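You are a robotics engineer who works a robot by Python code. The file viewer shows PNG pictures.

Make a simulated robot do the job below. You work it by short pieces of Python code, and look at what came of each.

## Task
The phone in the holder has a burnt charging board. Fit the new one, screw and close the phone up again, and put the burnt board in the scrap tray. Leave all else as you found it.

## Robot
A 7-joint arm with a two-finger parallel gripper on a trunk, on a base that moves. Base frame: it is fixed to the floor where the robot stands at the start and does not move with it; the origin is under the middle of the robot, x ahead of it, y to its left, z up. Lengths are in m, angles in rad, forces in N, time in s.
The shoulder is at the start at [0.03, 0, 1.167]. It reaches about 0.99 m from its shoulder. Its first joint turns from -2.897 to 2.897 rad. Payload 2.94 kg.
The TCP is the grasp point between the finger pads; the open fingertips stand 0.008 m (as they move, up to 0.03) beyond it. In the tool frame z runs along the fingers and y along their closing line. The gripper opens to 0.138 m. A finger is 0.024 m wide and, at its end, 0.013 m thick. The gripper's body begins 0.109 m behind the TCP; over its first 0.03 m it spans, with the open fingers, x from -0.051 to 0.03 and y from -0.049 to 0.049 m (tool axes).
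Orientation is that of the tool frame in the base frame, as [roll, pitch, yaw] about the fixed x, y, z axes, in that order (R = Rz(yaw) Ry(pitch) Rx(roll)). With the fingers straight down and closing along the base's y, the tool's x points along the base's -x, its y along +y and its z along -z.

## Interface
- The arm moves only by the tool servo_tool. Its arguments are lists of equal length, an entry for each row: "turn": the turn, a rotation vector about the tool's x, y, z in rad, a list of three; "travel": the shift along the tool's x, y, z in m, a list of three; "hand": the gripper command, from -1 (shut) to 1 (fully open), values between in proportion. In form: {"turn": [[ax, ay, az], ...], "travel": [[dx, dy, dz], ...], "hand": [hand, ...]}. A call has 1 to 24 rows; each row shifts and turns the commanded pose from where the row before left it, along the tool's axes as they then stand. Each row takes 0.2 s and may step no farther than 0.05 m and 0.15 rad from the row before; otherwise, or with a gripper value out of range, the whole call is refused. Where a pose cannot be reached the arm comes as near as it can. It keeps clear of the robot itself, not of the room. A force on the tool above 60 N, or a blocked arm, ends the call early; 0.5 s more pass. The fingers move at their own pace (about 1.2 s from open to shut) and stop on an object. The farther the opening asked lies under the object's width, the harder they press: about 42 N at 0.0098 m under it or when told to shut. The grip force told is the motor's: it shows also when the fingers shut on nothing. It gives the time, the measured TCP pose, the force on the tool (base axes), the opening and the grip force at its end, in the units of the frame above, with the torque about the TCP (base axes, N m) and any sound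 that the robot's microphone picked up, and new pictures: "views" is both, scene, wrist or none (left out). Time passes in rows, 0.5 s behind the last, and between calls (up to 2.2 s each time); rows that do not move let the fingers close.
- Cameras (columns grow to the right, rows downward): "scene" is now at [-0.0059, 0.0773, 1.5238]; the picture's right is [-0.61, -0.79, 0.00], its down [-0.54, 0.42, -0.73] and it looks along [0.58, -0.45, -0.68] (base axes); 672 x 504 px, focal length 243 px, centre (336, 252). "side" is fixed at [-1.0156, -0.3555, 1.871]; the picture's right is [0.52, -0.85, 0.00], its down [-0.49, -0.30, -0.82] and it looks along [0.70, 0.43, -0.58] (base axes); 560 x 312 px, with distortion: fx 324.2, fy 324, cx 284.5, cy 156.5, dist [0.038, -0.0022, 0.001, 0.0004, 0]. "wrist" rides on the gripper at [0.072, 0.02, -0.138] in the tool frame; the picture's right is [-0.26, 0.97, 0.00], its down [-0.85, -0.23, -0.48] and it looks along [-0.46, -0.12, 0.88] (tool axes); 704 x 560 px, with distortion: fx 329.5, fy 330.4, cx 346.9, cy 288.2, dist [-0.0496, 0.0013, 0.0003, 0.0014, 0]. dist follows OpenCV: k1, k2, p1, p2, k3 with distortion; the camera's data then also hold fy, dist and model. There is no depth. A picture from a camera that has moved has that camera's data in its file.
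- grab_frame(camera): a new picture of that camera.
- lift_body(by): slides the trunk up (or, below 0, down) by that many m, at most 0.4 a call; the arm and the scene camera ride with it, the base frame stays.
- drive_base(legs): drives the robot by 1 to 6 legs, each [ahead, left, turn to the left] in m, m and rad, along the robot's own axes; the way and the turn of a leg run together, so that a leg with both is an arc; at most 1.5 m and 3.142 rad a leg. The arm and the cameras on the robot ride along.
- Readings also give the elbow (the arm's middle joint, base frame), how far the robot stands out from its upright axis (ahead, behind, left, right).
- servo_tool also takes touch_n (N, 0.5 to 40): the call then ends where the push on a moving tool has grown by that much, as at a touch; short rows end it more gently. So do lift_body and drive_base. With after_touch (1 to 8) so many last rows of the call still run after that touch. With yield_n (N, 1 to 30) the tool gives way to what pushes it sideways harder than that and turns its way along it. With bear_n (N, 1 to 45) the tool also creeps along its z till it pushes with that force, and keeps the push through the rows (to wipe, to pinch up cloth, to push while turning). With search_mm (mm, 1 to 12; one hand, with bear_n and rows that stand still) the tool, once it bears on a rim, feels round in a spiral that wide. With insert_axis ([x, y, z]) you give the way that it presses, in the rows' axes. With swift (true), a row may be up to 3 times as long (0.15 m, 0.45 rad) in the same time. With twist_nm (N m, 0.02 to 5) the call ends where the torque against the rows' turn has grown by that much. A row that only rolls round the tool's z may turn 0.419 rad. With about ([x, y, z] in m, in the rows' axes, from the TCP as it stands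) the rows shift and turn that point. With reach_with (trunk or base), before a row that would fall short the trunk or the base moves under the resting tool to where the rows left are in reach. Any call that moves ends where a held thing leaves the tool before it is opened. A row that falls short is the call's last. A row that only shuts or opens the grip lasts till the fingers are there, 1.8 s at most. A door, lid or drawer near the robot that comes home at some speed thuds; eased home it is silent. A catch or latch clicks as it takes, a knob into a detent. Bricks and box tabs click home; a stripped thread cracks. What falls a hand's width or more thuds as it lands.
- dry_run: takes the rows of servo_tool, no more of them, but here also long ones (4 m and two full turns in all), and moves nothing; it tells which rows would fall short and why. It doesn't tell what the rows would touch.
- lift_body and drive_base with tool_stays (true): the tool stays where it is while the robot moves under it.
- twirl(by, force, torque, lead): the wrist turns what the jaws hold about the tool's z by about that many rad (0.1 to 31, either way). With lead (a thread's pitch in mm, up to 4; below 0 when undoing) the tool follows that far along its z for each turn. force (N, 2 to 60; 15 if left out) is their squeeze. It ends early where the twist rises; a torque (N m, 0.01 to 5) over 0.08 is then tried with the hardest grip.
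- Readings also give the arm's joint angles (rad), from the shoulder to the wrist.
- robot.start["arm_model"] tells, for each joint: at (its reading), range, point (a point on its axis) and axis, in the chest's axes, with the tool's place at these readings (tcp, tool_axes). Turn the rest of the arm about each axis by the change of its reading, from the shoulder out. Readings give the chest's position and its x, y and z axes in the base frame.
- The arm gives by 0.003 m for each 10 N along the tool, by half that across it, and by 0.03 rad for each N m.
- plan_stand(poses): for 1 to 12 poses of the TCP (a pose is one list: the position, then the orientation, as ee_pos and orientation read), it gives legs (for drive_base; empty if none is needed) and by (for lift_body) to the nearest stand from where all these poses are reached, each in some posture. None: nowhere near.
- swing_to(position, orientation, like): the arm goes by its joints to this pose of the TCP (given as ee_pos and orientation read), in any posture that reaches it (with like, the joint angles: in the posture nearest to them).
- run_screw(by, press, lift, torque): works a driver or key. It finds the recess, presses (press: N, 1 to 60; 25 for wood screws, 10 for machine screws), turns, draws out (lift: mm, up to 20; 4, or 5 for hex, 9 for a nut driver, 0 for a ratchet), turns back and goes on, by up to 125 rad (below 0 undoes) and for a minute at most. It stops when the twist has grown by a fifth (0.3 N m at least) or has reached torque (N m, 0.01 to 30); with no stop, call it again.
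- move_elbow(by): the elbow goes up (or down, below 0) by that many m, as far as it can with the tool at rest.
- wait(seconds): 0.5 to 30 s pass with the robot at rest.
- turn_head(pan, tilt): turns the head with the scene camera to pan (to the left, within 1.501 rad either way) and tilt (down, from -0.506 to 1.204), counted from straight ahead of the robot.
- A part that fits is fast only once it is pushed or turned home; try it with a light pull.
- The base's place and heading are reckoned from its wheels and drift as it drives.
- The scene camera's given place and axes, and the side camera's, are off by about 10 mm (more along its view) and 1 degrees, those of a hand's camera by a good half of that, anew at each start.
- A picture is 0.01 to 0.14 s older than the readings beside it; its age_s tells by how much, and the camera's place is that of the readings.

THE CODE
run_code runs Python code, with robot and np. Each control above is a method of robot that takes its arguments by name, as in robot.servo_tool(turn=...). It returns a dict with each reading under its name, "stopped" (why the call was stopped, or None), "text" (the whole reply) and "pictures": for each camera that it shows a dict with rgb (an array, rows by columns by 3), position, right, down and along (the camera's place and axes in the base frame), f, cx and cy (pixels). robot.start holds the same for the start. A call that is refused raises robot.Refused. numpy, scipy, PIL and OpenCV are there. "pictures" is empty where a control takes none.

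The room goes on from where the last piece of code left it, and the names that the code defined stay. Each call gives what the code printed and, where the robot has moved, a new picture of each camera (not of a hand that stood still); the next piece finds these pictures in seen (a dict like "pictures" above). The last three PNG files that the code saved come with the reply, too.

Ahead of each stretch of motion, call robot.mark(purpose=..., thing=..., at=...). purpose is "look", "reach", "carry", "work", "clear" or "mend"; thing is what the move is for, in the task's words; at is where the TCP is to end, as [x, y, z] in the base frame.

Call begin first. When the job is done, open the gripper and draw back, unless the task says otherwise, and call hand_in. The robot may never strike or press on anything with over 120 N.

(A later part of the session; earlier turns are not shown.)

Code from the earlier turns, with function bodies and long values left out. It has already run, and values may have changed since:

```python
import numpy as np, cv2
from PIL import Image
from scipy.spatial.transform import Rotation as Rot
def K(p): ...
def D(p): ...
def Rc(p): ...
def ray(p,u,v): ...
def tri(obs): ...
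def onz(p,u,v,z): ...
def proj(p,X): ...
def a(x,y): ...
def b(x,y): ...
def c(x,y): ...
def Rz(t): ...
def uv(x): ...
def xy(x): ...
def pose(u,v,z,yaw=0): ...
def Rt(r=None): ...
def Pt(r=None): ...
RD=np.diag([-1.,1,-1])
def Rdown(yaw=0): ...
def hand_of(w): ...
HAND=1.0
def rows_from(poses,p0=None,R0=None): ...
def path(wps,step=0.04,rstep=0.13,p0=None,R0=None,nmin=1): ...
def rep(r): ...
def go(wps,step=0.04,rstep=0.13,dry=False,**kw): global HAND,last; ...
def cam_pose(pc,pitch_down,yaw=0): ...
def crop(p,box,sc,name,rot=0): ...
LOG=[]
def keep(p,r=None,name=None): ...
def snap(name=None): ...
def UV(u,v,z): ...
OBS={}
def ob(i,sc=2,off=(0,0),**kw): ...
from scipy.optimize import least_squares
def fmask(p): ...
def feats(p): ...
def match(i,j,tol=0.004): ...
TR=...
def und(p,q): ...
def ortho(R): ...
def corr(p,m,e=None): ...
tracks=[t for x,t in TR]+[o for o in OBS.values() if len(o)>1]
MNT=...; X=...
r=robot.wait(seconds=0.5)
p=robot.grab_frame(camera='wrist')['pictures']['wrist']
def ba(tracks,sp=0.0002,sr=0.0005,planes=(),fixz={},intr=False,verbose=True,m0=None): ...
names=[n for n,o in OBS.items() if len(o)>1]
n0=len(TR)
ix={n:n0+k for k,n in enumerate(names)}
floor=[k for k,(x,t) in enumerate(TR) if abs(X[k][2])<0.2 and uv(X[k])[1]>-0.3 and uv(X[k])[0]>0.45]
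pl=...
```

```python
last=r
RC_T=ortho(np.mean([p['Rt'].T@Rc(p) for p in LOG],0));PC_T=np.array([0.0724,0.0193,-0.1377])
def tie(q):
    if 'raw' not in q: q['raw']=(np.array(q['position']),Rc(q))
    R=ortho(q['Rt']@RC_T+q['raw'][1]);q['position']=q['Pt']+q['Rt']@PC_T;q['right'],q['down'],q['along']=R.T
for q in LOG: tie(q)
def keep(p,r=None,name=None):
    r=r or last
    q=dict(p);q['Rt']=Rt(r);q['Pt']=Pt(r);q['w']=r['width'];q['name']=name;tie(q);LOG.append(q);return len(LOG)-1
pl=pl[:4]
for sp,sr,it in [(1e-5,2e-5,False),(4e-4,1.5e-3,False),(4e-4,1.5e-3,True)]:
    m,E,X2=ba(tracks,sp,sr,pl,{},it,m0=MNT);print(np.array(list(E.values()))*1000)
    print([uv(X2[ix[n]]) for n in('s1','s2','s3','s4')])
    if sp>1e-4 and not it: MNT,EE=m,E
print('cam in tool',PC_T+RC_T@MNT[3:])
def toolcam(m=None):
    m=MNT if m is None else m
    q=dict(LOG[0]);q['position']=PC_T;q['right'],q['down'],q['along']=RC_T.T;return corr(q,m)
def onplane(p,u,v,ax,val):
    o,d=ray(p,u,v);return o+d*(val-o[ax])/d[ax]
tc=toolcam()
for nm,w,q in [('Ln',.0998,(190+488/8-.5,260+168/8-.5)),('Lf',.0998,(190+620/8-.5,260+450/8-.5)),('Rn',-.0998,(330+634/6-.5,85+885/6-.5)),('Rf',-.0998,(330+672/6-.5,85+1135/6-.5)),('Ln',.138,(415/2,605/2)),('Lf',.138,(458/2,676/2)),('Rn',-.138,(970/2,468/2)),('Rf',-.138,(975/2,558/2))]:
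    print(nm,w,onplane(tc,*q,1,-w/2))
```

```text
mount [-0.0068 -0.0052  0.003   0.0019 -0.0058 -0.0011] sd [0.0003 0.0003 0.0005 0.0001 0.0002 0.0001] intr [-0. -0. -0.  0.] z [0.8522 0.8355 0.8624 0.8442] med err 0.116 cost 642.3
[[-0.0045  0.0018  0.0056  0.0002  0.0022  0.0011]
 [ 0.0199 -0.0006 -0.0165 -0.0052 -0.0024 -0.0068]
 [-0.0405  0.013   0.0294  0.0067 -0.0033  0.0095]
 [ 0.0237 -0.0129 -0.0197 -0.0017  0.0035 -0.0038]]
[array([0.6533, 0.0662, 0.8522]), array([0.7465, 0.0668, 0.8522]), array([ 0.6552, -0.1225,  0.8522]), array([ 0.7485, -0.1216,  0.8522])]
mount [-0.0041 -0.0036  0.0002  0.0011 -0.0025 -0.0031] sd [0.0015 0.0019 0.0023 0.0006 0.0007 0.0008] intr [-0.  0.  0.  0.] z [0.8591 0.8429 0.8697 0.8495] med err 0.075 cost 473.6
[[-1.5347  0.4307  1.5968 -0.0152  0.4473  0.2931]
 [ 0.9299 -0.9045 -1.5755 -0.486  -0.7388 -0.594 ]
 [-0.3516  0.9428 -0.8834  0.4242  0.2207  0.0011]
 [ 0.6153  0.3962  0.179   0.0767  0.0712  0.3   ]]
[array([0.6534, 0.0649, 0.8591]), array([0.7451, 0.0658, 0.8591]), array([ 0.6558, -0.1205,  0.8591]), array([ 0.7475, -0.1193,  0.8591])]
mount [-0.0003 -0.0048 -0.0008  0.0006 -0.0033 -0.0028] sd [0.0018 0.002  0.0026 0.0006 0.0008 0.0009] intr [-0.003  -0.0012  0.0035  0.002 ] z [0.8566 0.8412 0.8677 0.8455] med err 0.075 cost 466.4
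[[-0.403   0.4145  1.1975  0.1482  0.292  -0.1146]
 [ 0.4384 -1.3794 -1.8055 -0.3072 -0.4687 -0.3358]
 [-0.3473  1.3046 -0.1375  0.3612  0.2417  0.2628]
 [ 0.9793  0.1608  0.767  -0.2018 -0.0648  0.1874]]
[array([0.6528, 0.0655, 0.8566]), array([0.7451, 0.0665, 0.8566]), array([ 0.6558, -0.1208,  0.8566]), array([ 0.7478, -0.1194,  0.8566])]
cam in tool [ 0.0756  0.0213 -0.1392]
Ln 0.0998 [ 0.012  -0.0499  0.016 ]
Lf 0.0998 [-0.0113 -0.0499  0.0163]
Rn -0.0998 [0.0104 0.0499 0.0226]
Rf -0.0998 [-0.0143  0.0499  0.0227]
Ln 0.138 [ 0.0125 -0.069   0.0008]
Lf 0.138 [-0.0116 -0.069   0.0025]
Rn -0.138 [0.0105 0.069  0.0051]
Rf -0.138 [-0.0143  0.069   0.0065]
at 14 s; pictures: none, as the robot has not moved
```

```python
FOBS=[(+1,-1,.0998,(190+488/8-.5,260+168/8-.5)),(-1,-1,.0998,(190+620/8-.5,260+450/8-.5)),(+1,1,.0998,(330+634/6-.5,85+885/6-.5)),(-1,1,.0998,(330+672/6-.5,85+1135/6-.5)),(1,-1,.138,(415/2-.25,605/2-.25)),(-1,-1,.138,(458/2-.25,676/2-.25)),(1,1,.138,(970/2-.25,468/2-.25)),(-1,1,.138,(975/2-.25,558/2-.25))]
def finger_res(m,full=False):
    tc=toolcam(m);out=[];zs={}
    for w in sorted({f[2] for f in FOBS}):
        F=[f for f in FOBS if f[2]==w];rr=[ray(tc,*f[3]) for f in F]
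        # unknown z and half width
        A=[];b=[]
        for f,(o,d) in zip(F,rr):
            A+=[[d[0]/d[2],-f[0]],[d[1]/d[2],0]];b+=[-(o[0]-o[2]*d[0]/d[2]),f[1]*w/2-(o[1]-o[2]*d[1]/d[2])]
        A=np.array(A);b=np.array(b);x=np.linalg.lstsq(A,b,rcond=None)[0];out+=list(A@x-b);zs[w]=x
    return zs if full else np.array(out)/0.0003
import inspect
def ba(tracks,sp=0.0004,sr=0.0015,planes=(),m0=None,verbose=True):
    views=sorted({i for t in tracks for i in t});vi={v:k for k,v in enumerate(views)}
    ti=np.array([k for k,t in enumerate(tracks) for i in t]);ci=np.array([vi[i] for t in tracks for i in t])
    xn=und(LOG[0],[t[i] for t in tracks for i in t]);xn=np.c_[xn,np.ones(len(xn))];n=len(tracks);nv=len(views)
    R0=np.array([ortho(Rc(LOG[v])) for v in views]);C0=np.array([LOG[v]['position'] for v in views])
    grp=-np.ones(n,int)
    for g,idx in enumerate(planes): grp[idx]=g
    def res(x,full=False):
        e6=x[6:6+6*nv].reshape(-1,6);zs=x[6+6*nv:]
        R=Rot.from_rotvec(e6[:,:3]).as_matrix()@R0@Rot.from_rotvec(x[:3]).as_matrix();C=C0+R0@x[3:6]+e6[:,3:]
        d=np.einsum('nij,nj->ni',R[ci],xn);d/=np.linalg.norm(d,axis=1)[:,None]
        M=np.eye(3)-d[:,:,None]*d[:,None,:];w=np.ones(len(d))
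        for it in range(2):
            A=np.zeros((n,3,3));b=np.zeros((n,3));np.add.at(A,ti,M*w[:,None,None]);np.add.at(b,ti,np.einsum('nij,nj->ni',M,C[ci])*w[:,None])
            g=grp>=0;A[g,2,2]+=1e6;b[g,2]+=1e6*zs[grp[g]]
            X=np.linalg.solve(A,b[:,:,None])[:,:,0];w=1/np.sum((X[ti]-C[ci])**2,1)
        c=np.einsum('nji,nj->ni',R[ci],X[ti]-C[ci]);e=(c[:,:2]/c[:,2:]-xn[:,:2])*330
        if full: return X,e
        en=np.linalg.norm(e,axis=1)/0.3;f=np.sqrt(np.log1p(en**2)/(en**2+1e-12))
        return np.r_[(e*f[:,None]/0.3).ravel(),x[:3]/0.01,x[3:6]/0.005,(e6/np.array([sr]*3+[sp]*3)).ravel(),finger_res(x[:6])]
    x0=np.zeros(6+6*nv+len(planes))
    if m0 is not None: x0[:6]=m0
    for g,idx in enumerate(planes): x0[6+6*nv+g]=np.median([tri([(corr(LOG[i],x0[:6]),*q) for i,q in tracks[k].items()])[0][2] for k in idx[:30]])
    so=least_squares(res,x0,x_scale=1e-3);X,e=res(so.x,True);cov=np.linalg.inv(so.jac.T@so.jac)
    if verbose: print('mount',so.x[:6],'sd',np.sqrt(np.diag(cov))[:6],'z',so.x[6+6*nv:],'med err %.3f cost %.1f'%(np.median(np.linalg.norm(e,axis=1)),so.cost),'\ncam in tool',PC_T+RC_T@so.x[3:6],finger_res(so.x[:6],True))
    return so.x[:6],dict(zip(views,so.x[6:6+6*nv].reshape(-1,6))),X
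MNT,EE,X2=ba(tracks,planes=pl,m0=MNT)
S=np.array([X2[ix[n]] for n in('s1','s2','s3','s4')]);ORG=S.mean(0)*[1,1,0]
d=(S[0]+S[1]-S[2]-S[3]);TH=np.arctan2(d[1],d[0])-np.pi/2;B=Rz(TH);print('TH',np.degrees(TH),ORG)
def UV(u,v,z): return ORG+B@np.array([u,v,z],float)
def L(x): return B.T@(np.array(x,float)-ORG)
print([L(x) for x in S])
def rep(r):
    R=B.T@Rt(r)@RD
    print('t',r['clock'],'stop:',r['stopped'],'| uvz',L(r['ee_pos']),'rot',np.degrees(Rot.from_matrix(R).as_euler('xyz')).round(2),'F',uv(r['wrist_force']).round(1),'T',uv(r['torque']).round(2),'w',r['width'],'ff',r['finger_force'])
    known=('clock','ee_pos','orientation','wrist_force','torque','width','finger_force','joint angles','elbow','trunk travel','robot x','stands out','chest','head pan','joints allow')
    for l in r['text'].split('\n'):
        if not l.startswith(known): print('   >',l)
def C(i): 
    i=i%len(LOG);return corr(LOG[i],MNT,EE.get(i))
def top(p,z,u0,u1,v0,v1,s=8000,grid=0.01,name=None):
    """top view: up=+u, left=+v"""
    H=int(round((u1-u0)*s));Wd=int(round((v1-v0)*s))
    uu=u1-(np.arange(H)+.5)/s;vv=v1-(np.arange(Wd)+.5)/s
    U,V=np.meshgrid(uu,vv,indexing='ij');X=ORG+np.stack([U,V,np.full_like(U,z)],-1)@B.T
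    c=(X-p['position'])@Rc(p);x=c[...,0]/c[...,2];y=c[...,1]/c[...,2];k=D(p);r2=x*x+y*y;f=1+k[0]*r2+k[1]*r2*r2
    xd=x*f+2*k[2]*x*y+k[3]*(r2+2*x*x);yd=y*f+k[2]*(r2+2*y*y)+2*k[3]*x*y
    im=cv2.remap(p['rgb'],(xd*p['f']+p['cx']).astype('f4'),(yd*p.get('fy',p['f'])+p['cy']).astype('f4'),cv2.INTER_CUBIC)
    if grid:
        im=im.copy()
        for u in np.arange(np.ceil(u0/grid),np.floor(u1/grid)+1)*grid:
            yy=int(round((u1-u)*s-.5));cv2.putText(im,'%d'%round(u*1000),(2,yy+4),0,0.45,(255,255,0),1)
            for v in np.arange(np.ceil(v0/grid),np.floor(v1/grid)+1)*grid:
                xx=int(round((v1-v)*s-.5));cv2.drawMarker(im,(xx,yy),(255,255,0),cv2.MARKER_CROSS,5,1)
        for v in np.arange(np.ceil(v0/grid),np.floor(v1/grid)+1)*grid:
            cv2.putText(im,'%d'%round(v*1000),(int((v1-v)*s)-12,12),0,0.45,(255,255,0),1)
    if name: Image.fromarray(im).save(name)
    return im
Image.fromarray(np.vstack([top(C(i),0.867,-0.055,0.055,-0.105,0.105,5000) for i in(2,3)])).save('a.png')
top(C(1),0.852,-0.09,0.12,0.09,0.40,4000,0.02,'b.png')
top(C(2),0.852,-0.09,0.28,-0.42,0.02,3000,0.02,'c.png');
```

```text
mount [-0.0044 -0.0034  0.0013  0.0019 -0.0032 -0.0025] sd [0.0013 0.0014 0.0012 0.0003 0.0004 0.0007] z [0.8572 0.8409 0.8678 0.8475] med err 0.075 cost 482.1 
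cam in tool [ 0.0758  0.0222 -0.1384] {0.0998: array([0.0188, 0.0119]), 0.138: array([0.0039, 0.0118])}
TH -17.00702035469487 [ 0.6597 -0.2391  0.    ]
[array([-0.046 ,  0.0932,  0.8572]), array([0.046 , 0.0929, 0.8572]), array([-0.046 , -0.093 ,  0.8572]), array([ 0.046 , -0.0931,  0.8572])]
at 14 s; pictures: a.png, b.png, c.png
```

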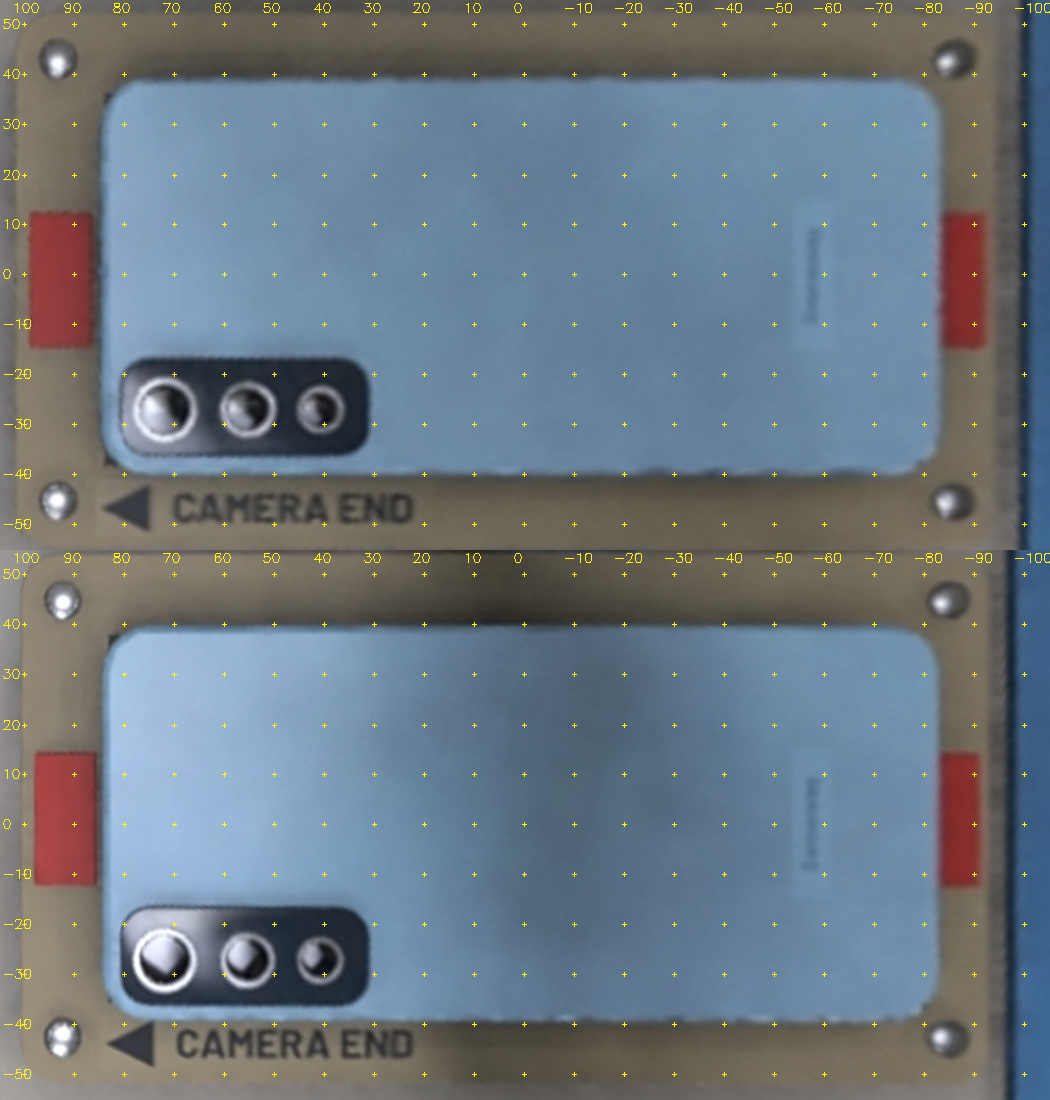

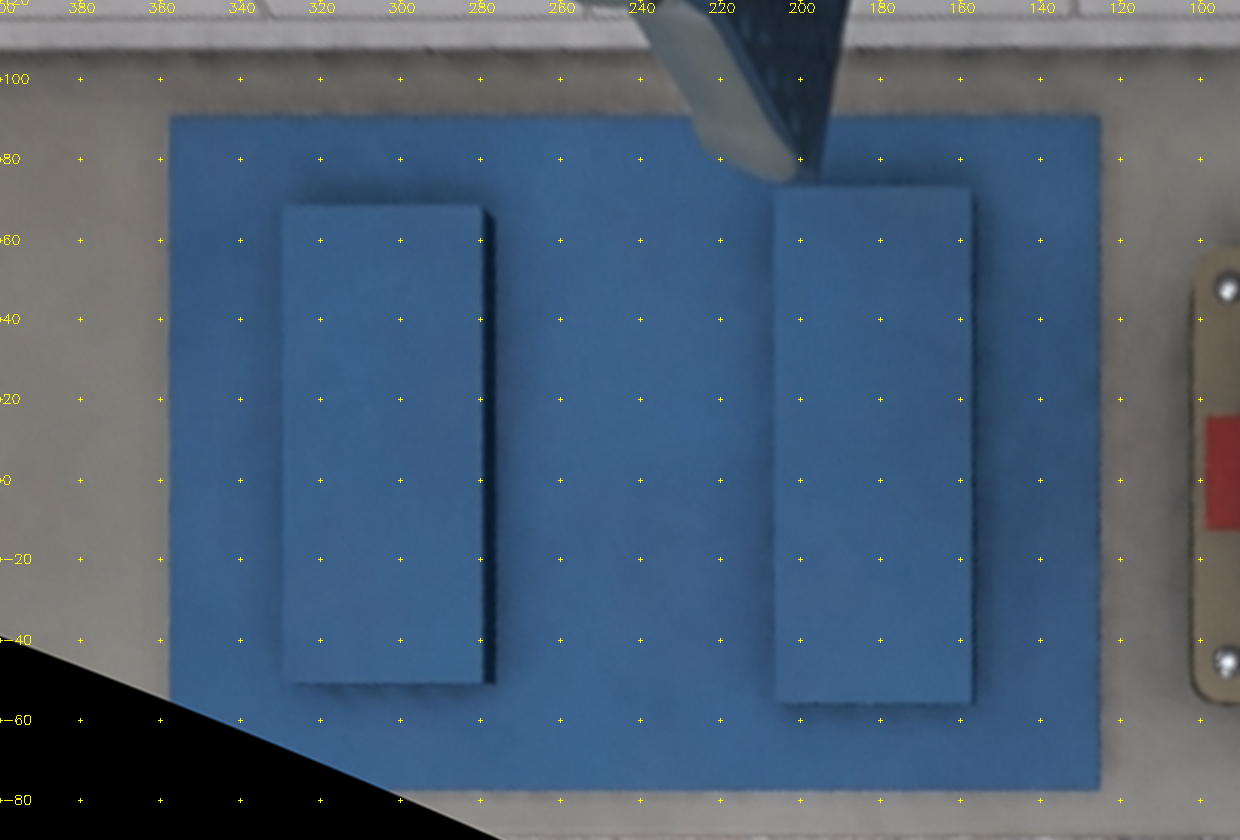

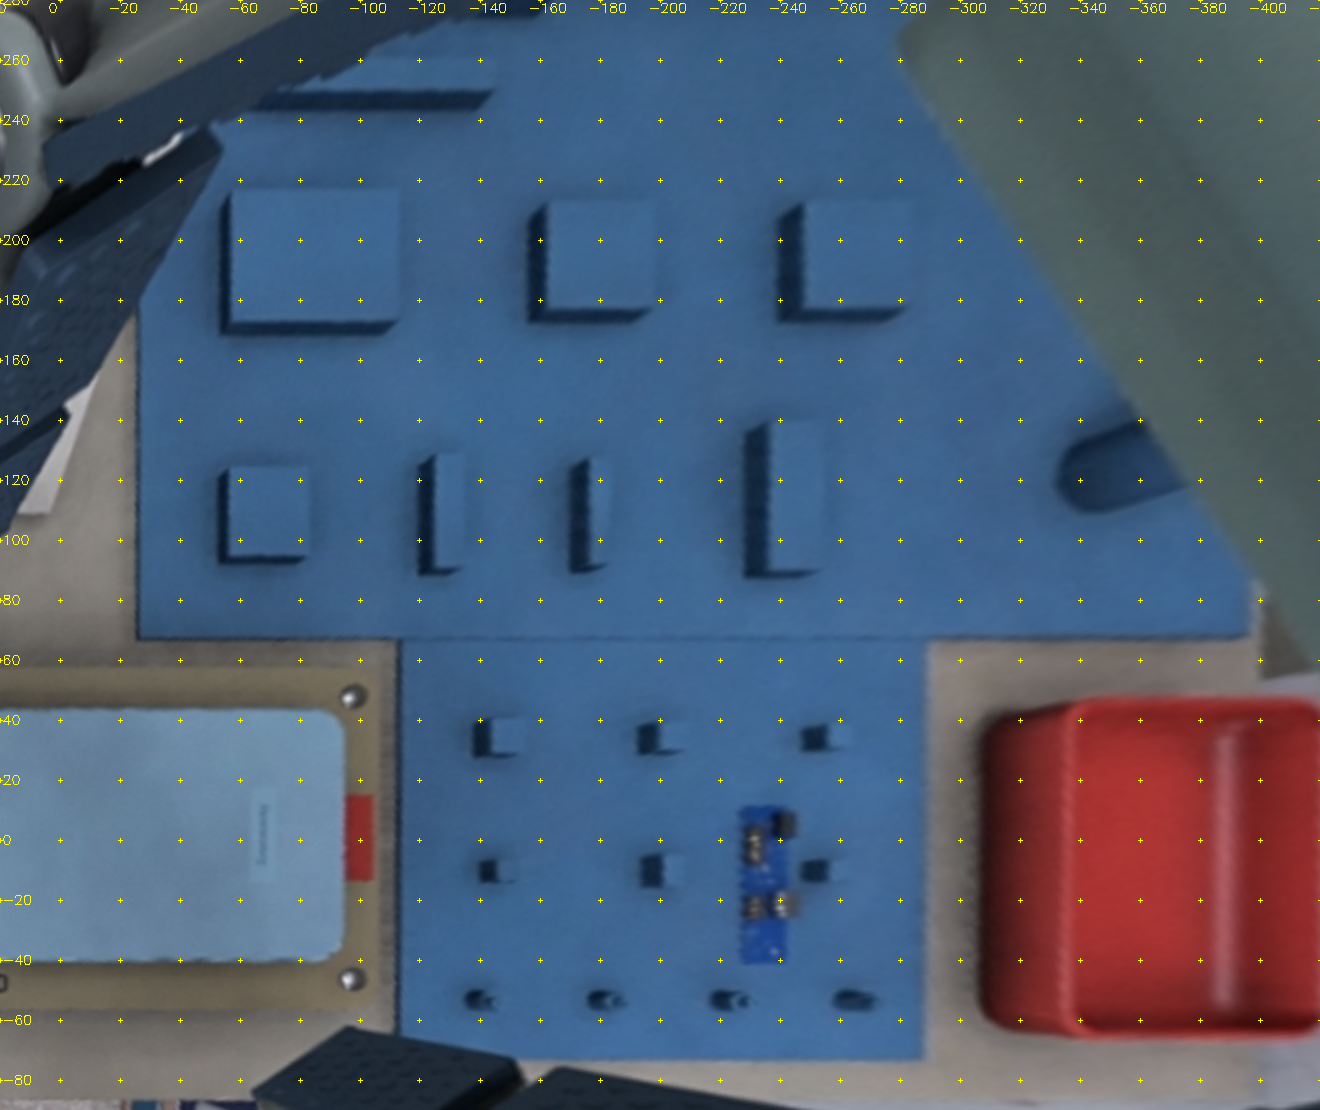

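```python
Y90=Rdown(np.radians(-90))
robot.mark(purpose='reach',thing='back cover',at=[float(x) for x in UV(0,0,0.884)])
go([(UV(0,0,0.896),Y90,hand_of(0.088),0.01)],views='none')
r=go([(UV(0,0,0.884),Y90,None,0.004)],touch_n=4,views='none')
def grip(w,n=1,**kw):
    global last,HAND
    h=hand_of(w);r=robot.servo_tool(turn=[[0,0,0]]*n,travel=[[0,0,0]]*n,hand=[h]*n,**kw);last=r;HAND=h;rep(r);return r
if not r['stopped']:
    p=snap('cover open');grip(0.0725,2,views='none')
p=snap('cover gripped');crop(p,(150,60,560,440),3,'a.png')
```

```text
t 14.8 stop: None | uvz [-0.0003  0.0006  0.8963] rot [  0.03   0.06 -90.17] F [-0.9  0.5 -0.4] T [-0.   -0.02  0.  ] w 0.0882 ff 0.1
t 16.0 stop: None | uvz [-0.001   0.0012  0.8841] rot [  0.03   0.   -90.17] F [ 0.2  0.2 -0.8] T [-0.02  0.01  0.  ] w 0.0882 ff 0.2
snap 4 cover open
t 17.2 stop: None | uvz [-0.0014  0.0011  0.8841] rot [ -0.09   0.   -90.17] F [-1.9  2.7  0. ] T [ 0.02  0.04 -0.02] w 0.0799 ff 24.8
   > mean force: [-0.51, 0.81, 0.22]
snap 5 cover gripped
at 17 s; pictures: scene, wrist, side, a.png
```

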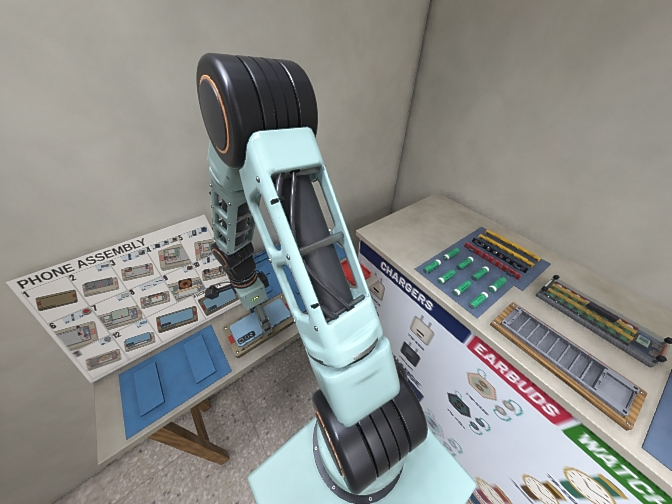

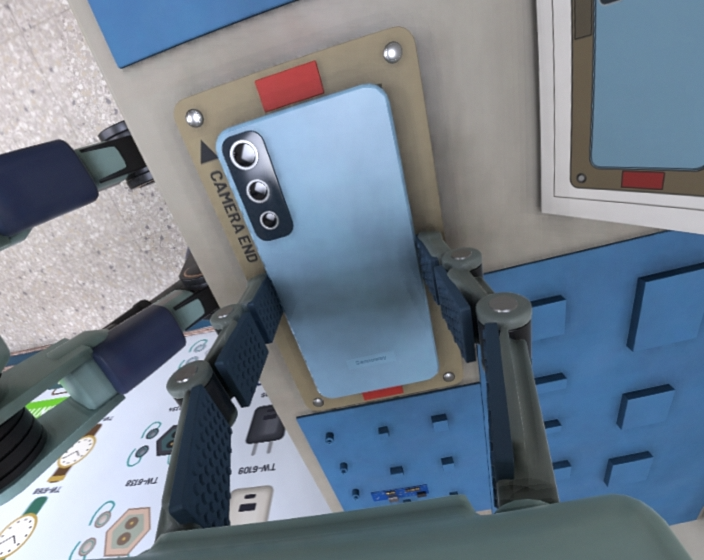

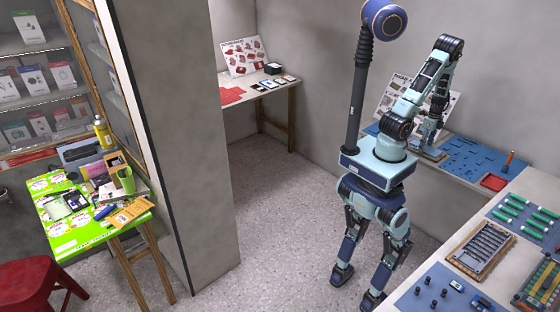

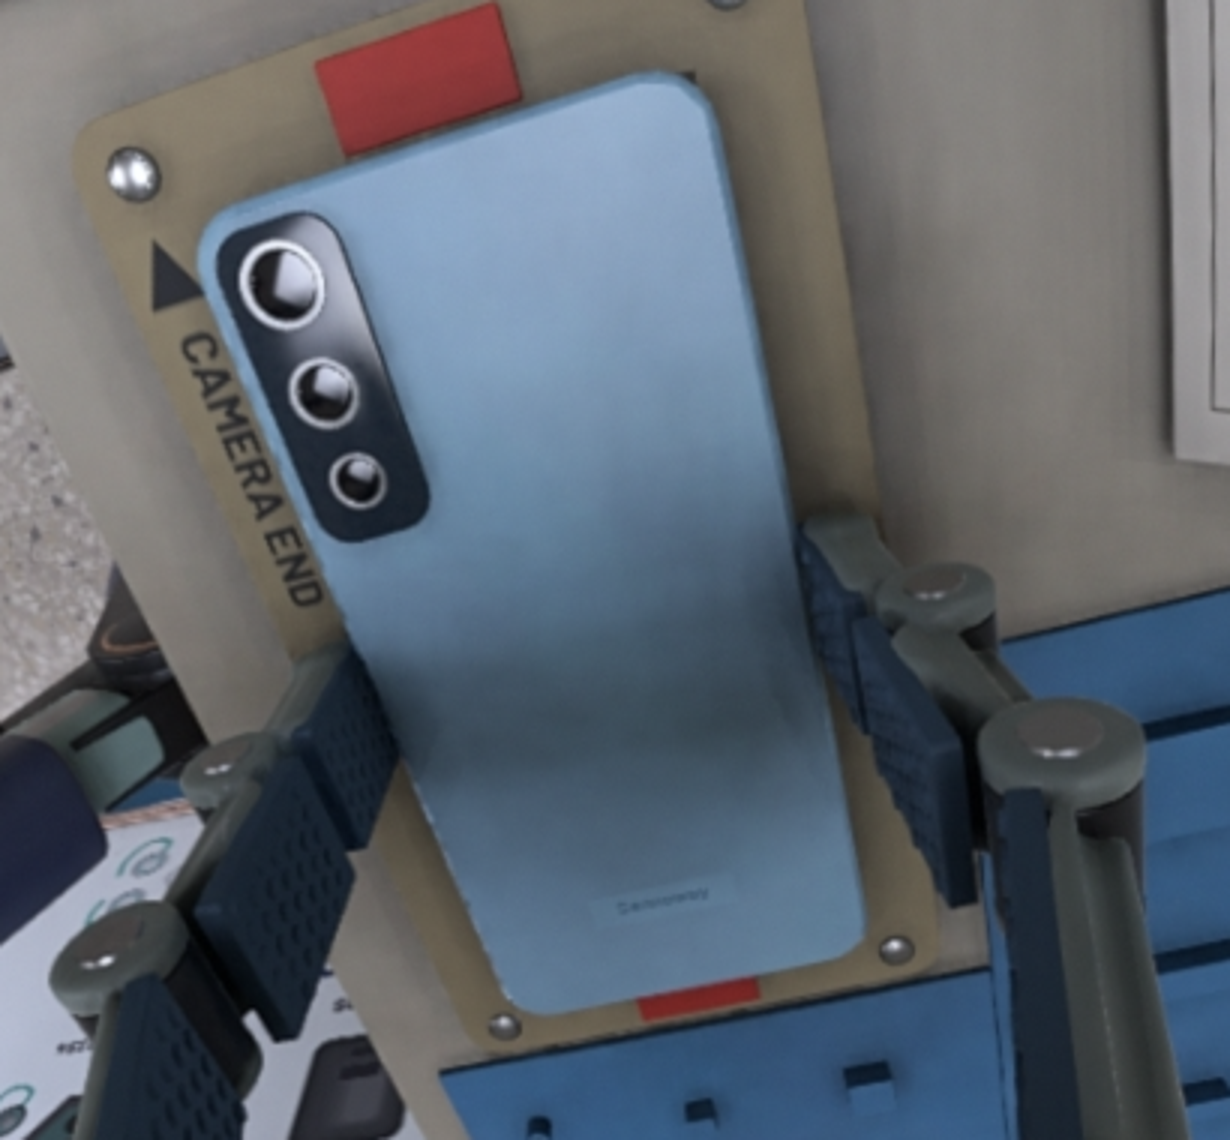

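```python
CALLS=[]
def rel(dz=0,du=0,dv=0,n=1,still=0,**kw):
    """straight move in bench axes, orientation kept"""
    global last
    d=Rt().T@(B@np.array([du,dv,dz]))/n
    r=robot.servo_tool(turn=[[0,0,0]]*(n+still),travel=[[float(x) for x in d]]*n+[[0,0,0]]*still,hand=[HAND]*(n+still),**kw);last=r;rep(r);return r
G={'cover':(Pt().copy(),Rt().copy(),len(LOG)-1)}
robot.mark(purpose='work',thing='back cover',at=[float(x) for x in UV(0,0,0.894)])
r=rel(0.010,n=8,touch_n=30,views='none')
p=snap('cover pulled');crop(p,(150,60,560,440),3,'a.png')
```

```text
t 19.2 stop: None | uvz [-0.0002  0.0003  0.894 ] rot [  0.03   0.   -90.17] F [-0.2 -0.1 -0.3] T [ 0.   -0.04 -0.02] w 0.0799 ff 25.6
   > heard: pop
snap 6 cover pulled
at 19 s; pictures: scene, wrist, side, a.png
```

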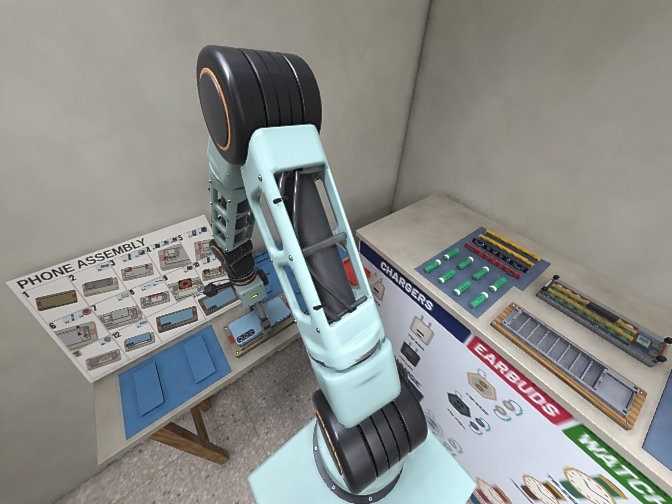

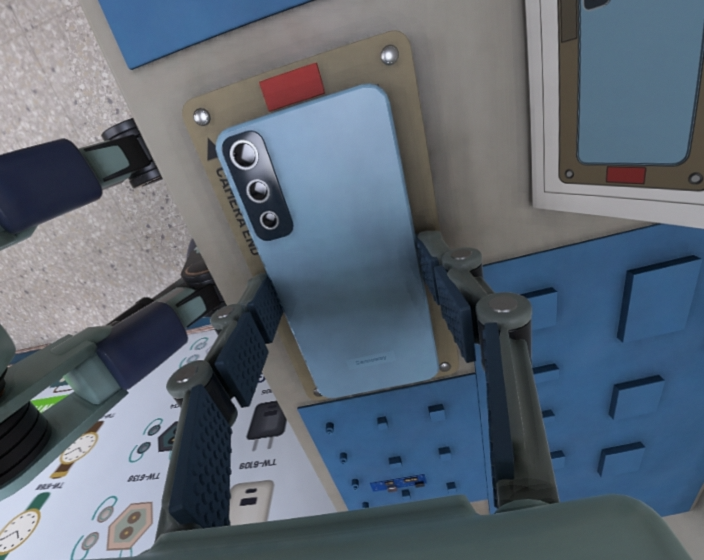

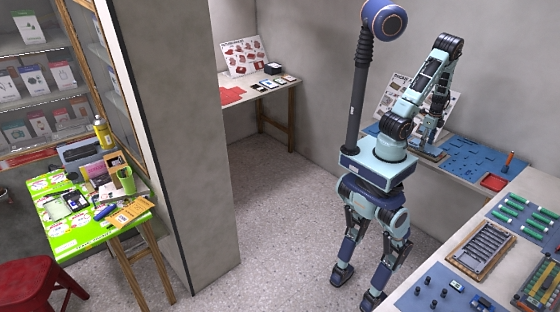

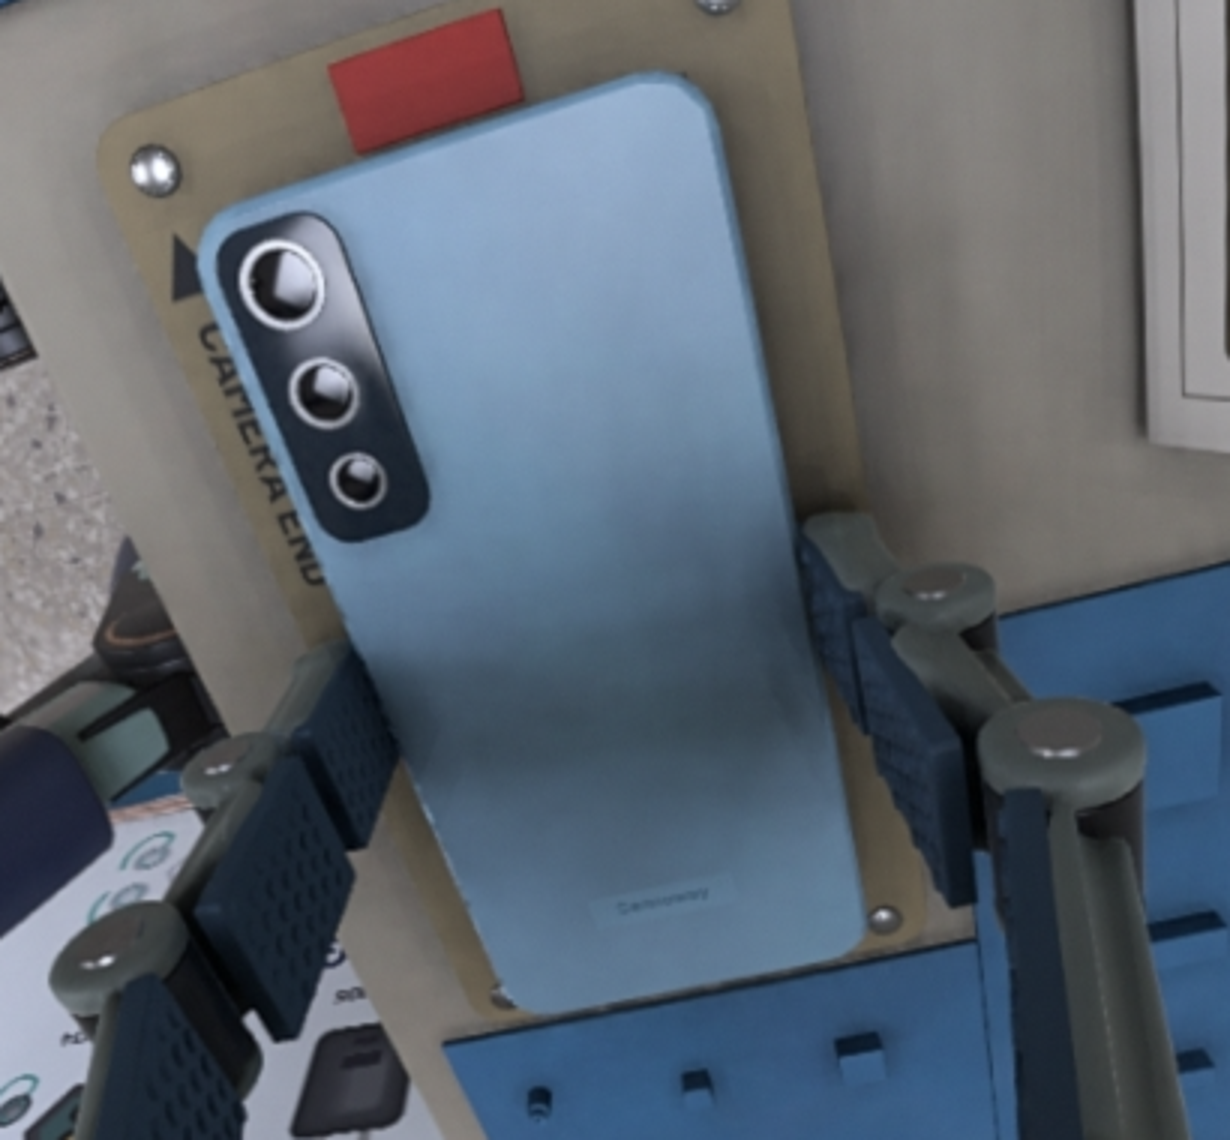

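```python
Y0=Rdown(0)
robot.mark(purpose='carry',thing='back cover',at=[float(x) for x in UV(0.006,0.182,0.870)])
go([(UV(0,0.01,0.915),Y90),(UV(0.0,0.15,0.915),Rdown(np.radians(-8))),(UV(0.006,0.182,0.89),Y0,None,0.025)],views='none')
p=snap('cover over rest')
r=rel(-0.026,n=13,touch_n=3,views='none')
p=snap('cover on rest');crop(p,(0,0,704,560),2,'a.png')
```

```text
t 22.7 stop: None | uvz [0.0067 0.181  0.8894] rot [-0.15 -0.11  0.13] F [ 0.2 -0.4  0.3] T [ 0.02 -0.04  0.02] w 0.0799 ff 25.0
snap 7 cover over rest
t 25.4 stop: stopped in row 11: the force on the tool changed by as much as was asked; the commanded pose now lies on the row's line, as far along as the tool got | uvz [0.0057 0.1816 0.8717] rot [-0.15 -0.11  0.07] F [ 0.  -0.4  1.4] T [-0.01  0.09  0.  ] w 0.0799 ff 25.0
   > stopped in row 11: the force on the tool changed by as much as was asked; the commanded pose now lies on the row's line, as far along as the tool got
snap 8 cover on rest
at 25 s; pictures: scene, wrist, side, a.png
```

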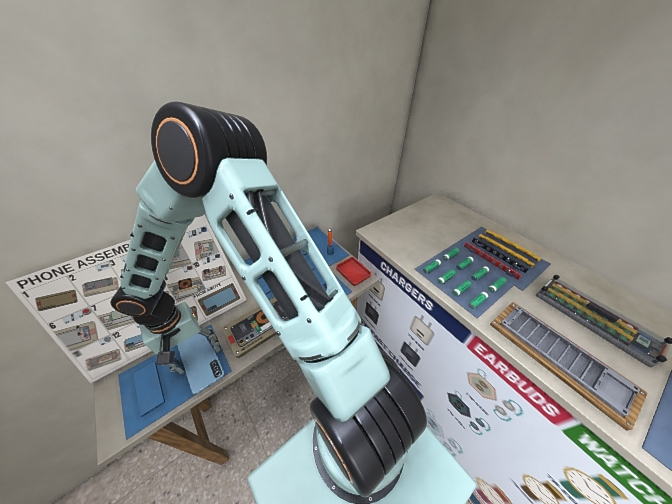

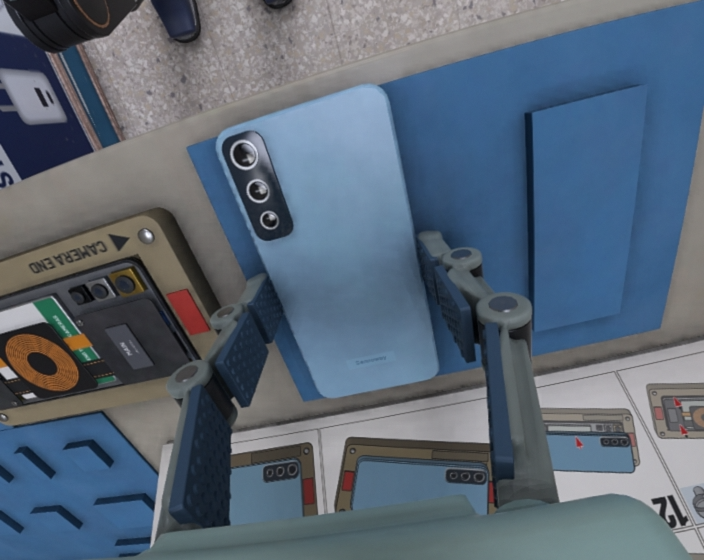

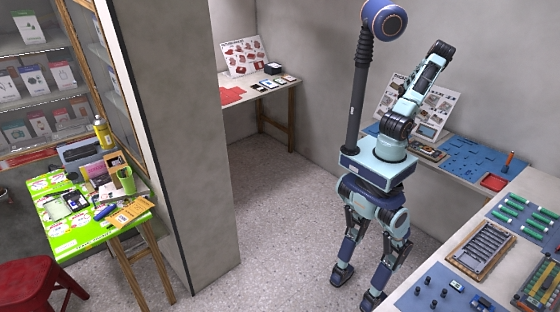

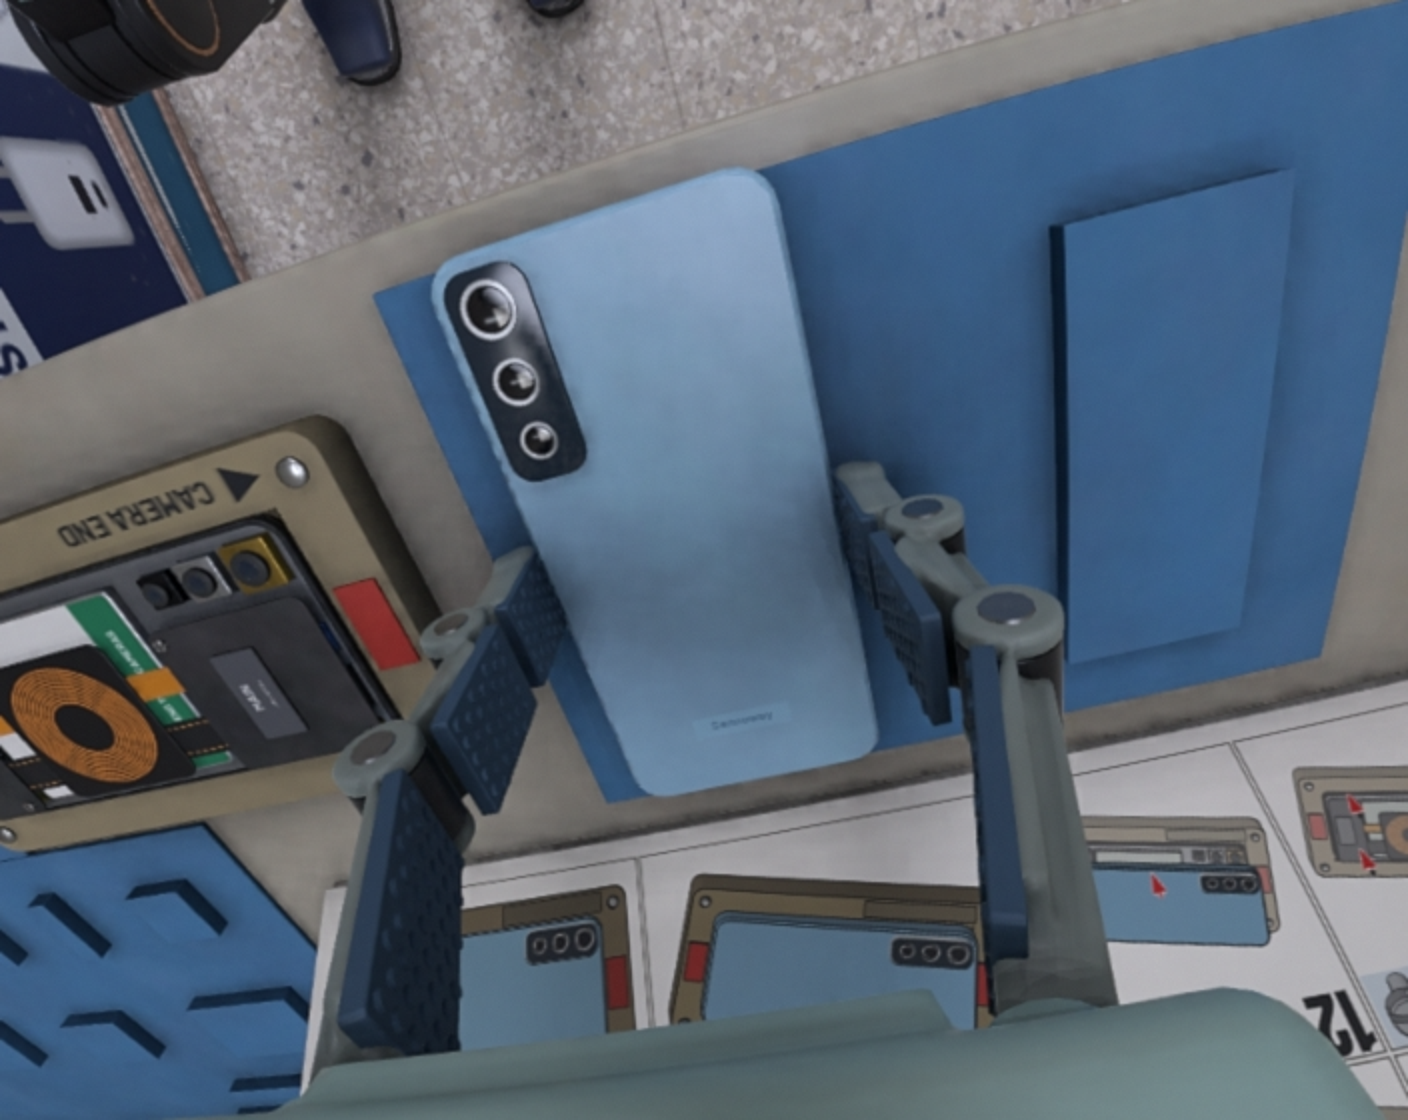

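```python
G['cover_rest']=(Pt().copy(),Rt().copy(),len(LOG)-1)
_rep=rep
def rep(r):
    r2=dict(r);r2['text']='\n'.join(l for l in r['text'].split('\n') if not (r['stopped'] and l.strip()==r['stopped'].strip()));r2['stopped']=r['stopped'] and r['stopped'][:200];_rep(r2)
robot.mark(purpose='clear',thing='back cover',at=[float(x) for x in UV(0.006,0.182,0.91)])
grip(0.092,1,views='none')
p=snap('cover released')
robot.mark(purpose='reach',thing='screwdriver',at=[float(x) for x in UV(0.045,0.0,0.915)])
go([(UV(0.006,0.18,0.91),Y0,None,0.025),(UV(0.045,0.0,0.915),Y0,hand_of(0.06))],views='none')
p=snap('open phone');crop(p,(130,40,560,320),3.3,'a.png')
top(C(-1),0.861,-0.05,0.05,-0.095,0.095,7500,0.01,'b.png');
```

```text
t 25.9 stop: None | uvz [0.0056 0.1817 0.8716] rot [-0.15 -0.11  0.07] F [-0.3  0.3  0.9] T [ 0.03 -0.    0.03] w 0.0923 ff 0.1
   > mean force: [-0.15, 0.06, 0.24]
snap 9 cover released
t 27.8 stop: None | uvz [0.043  0.0014 0.9123] rot [0.09 0.46 0.01] F [ 0.1  0.4 -0.2] T [-0.03  0.    0.02] w 0.0597 ff 0.0
snap 10 open phone
at 28 s; pictures: scene, wrist, side, a.png, b.png
```

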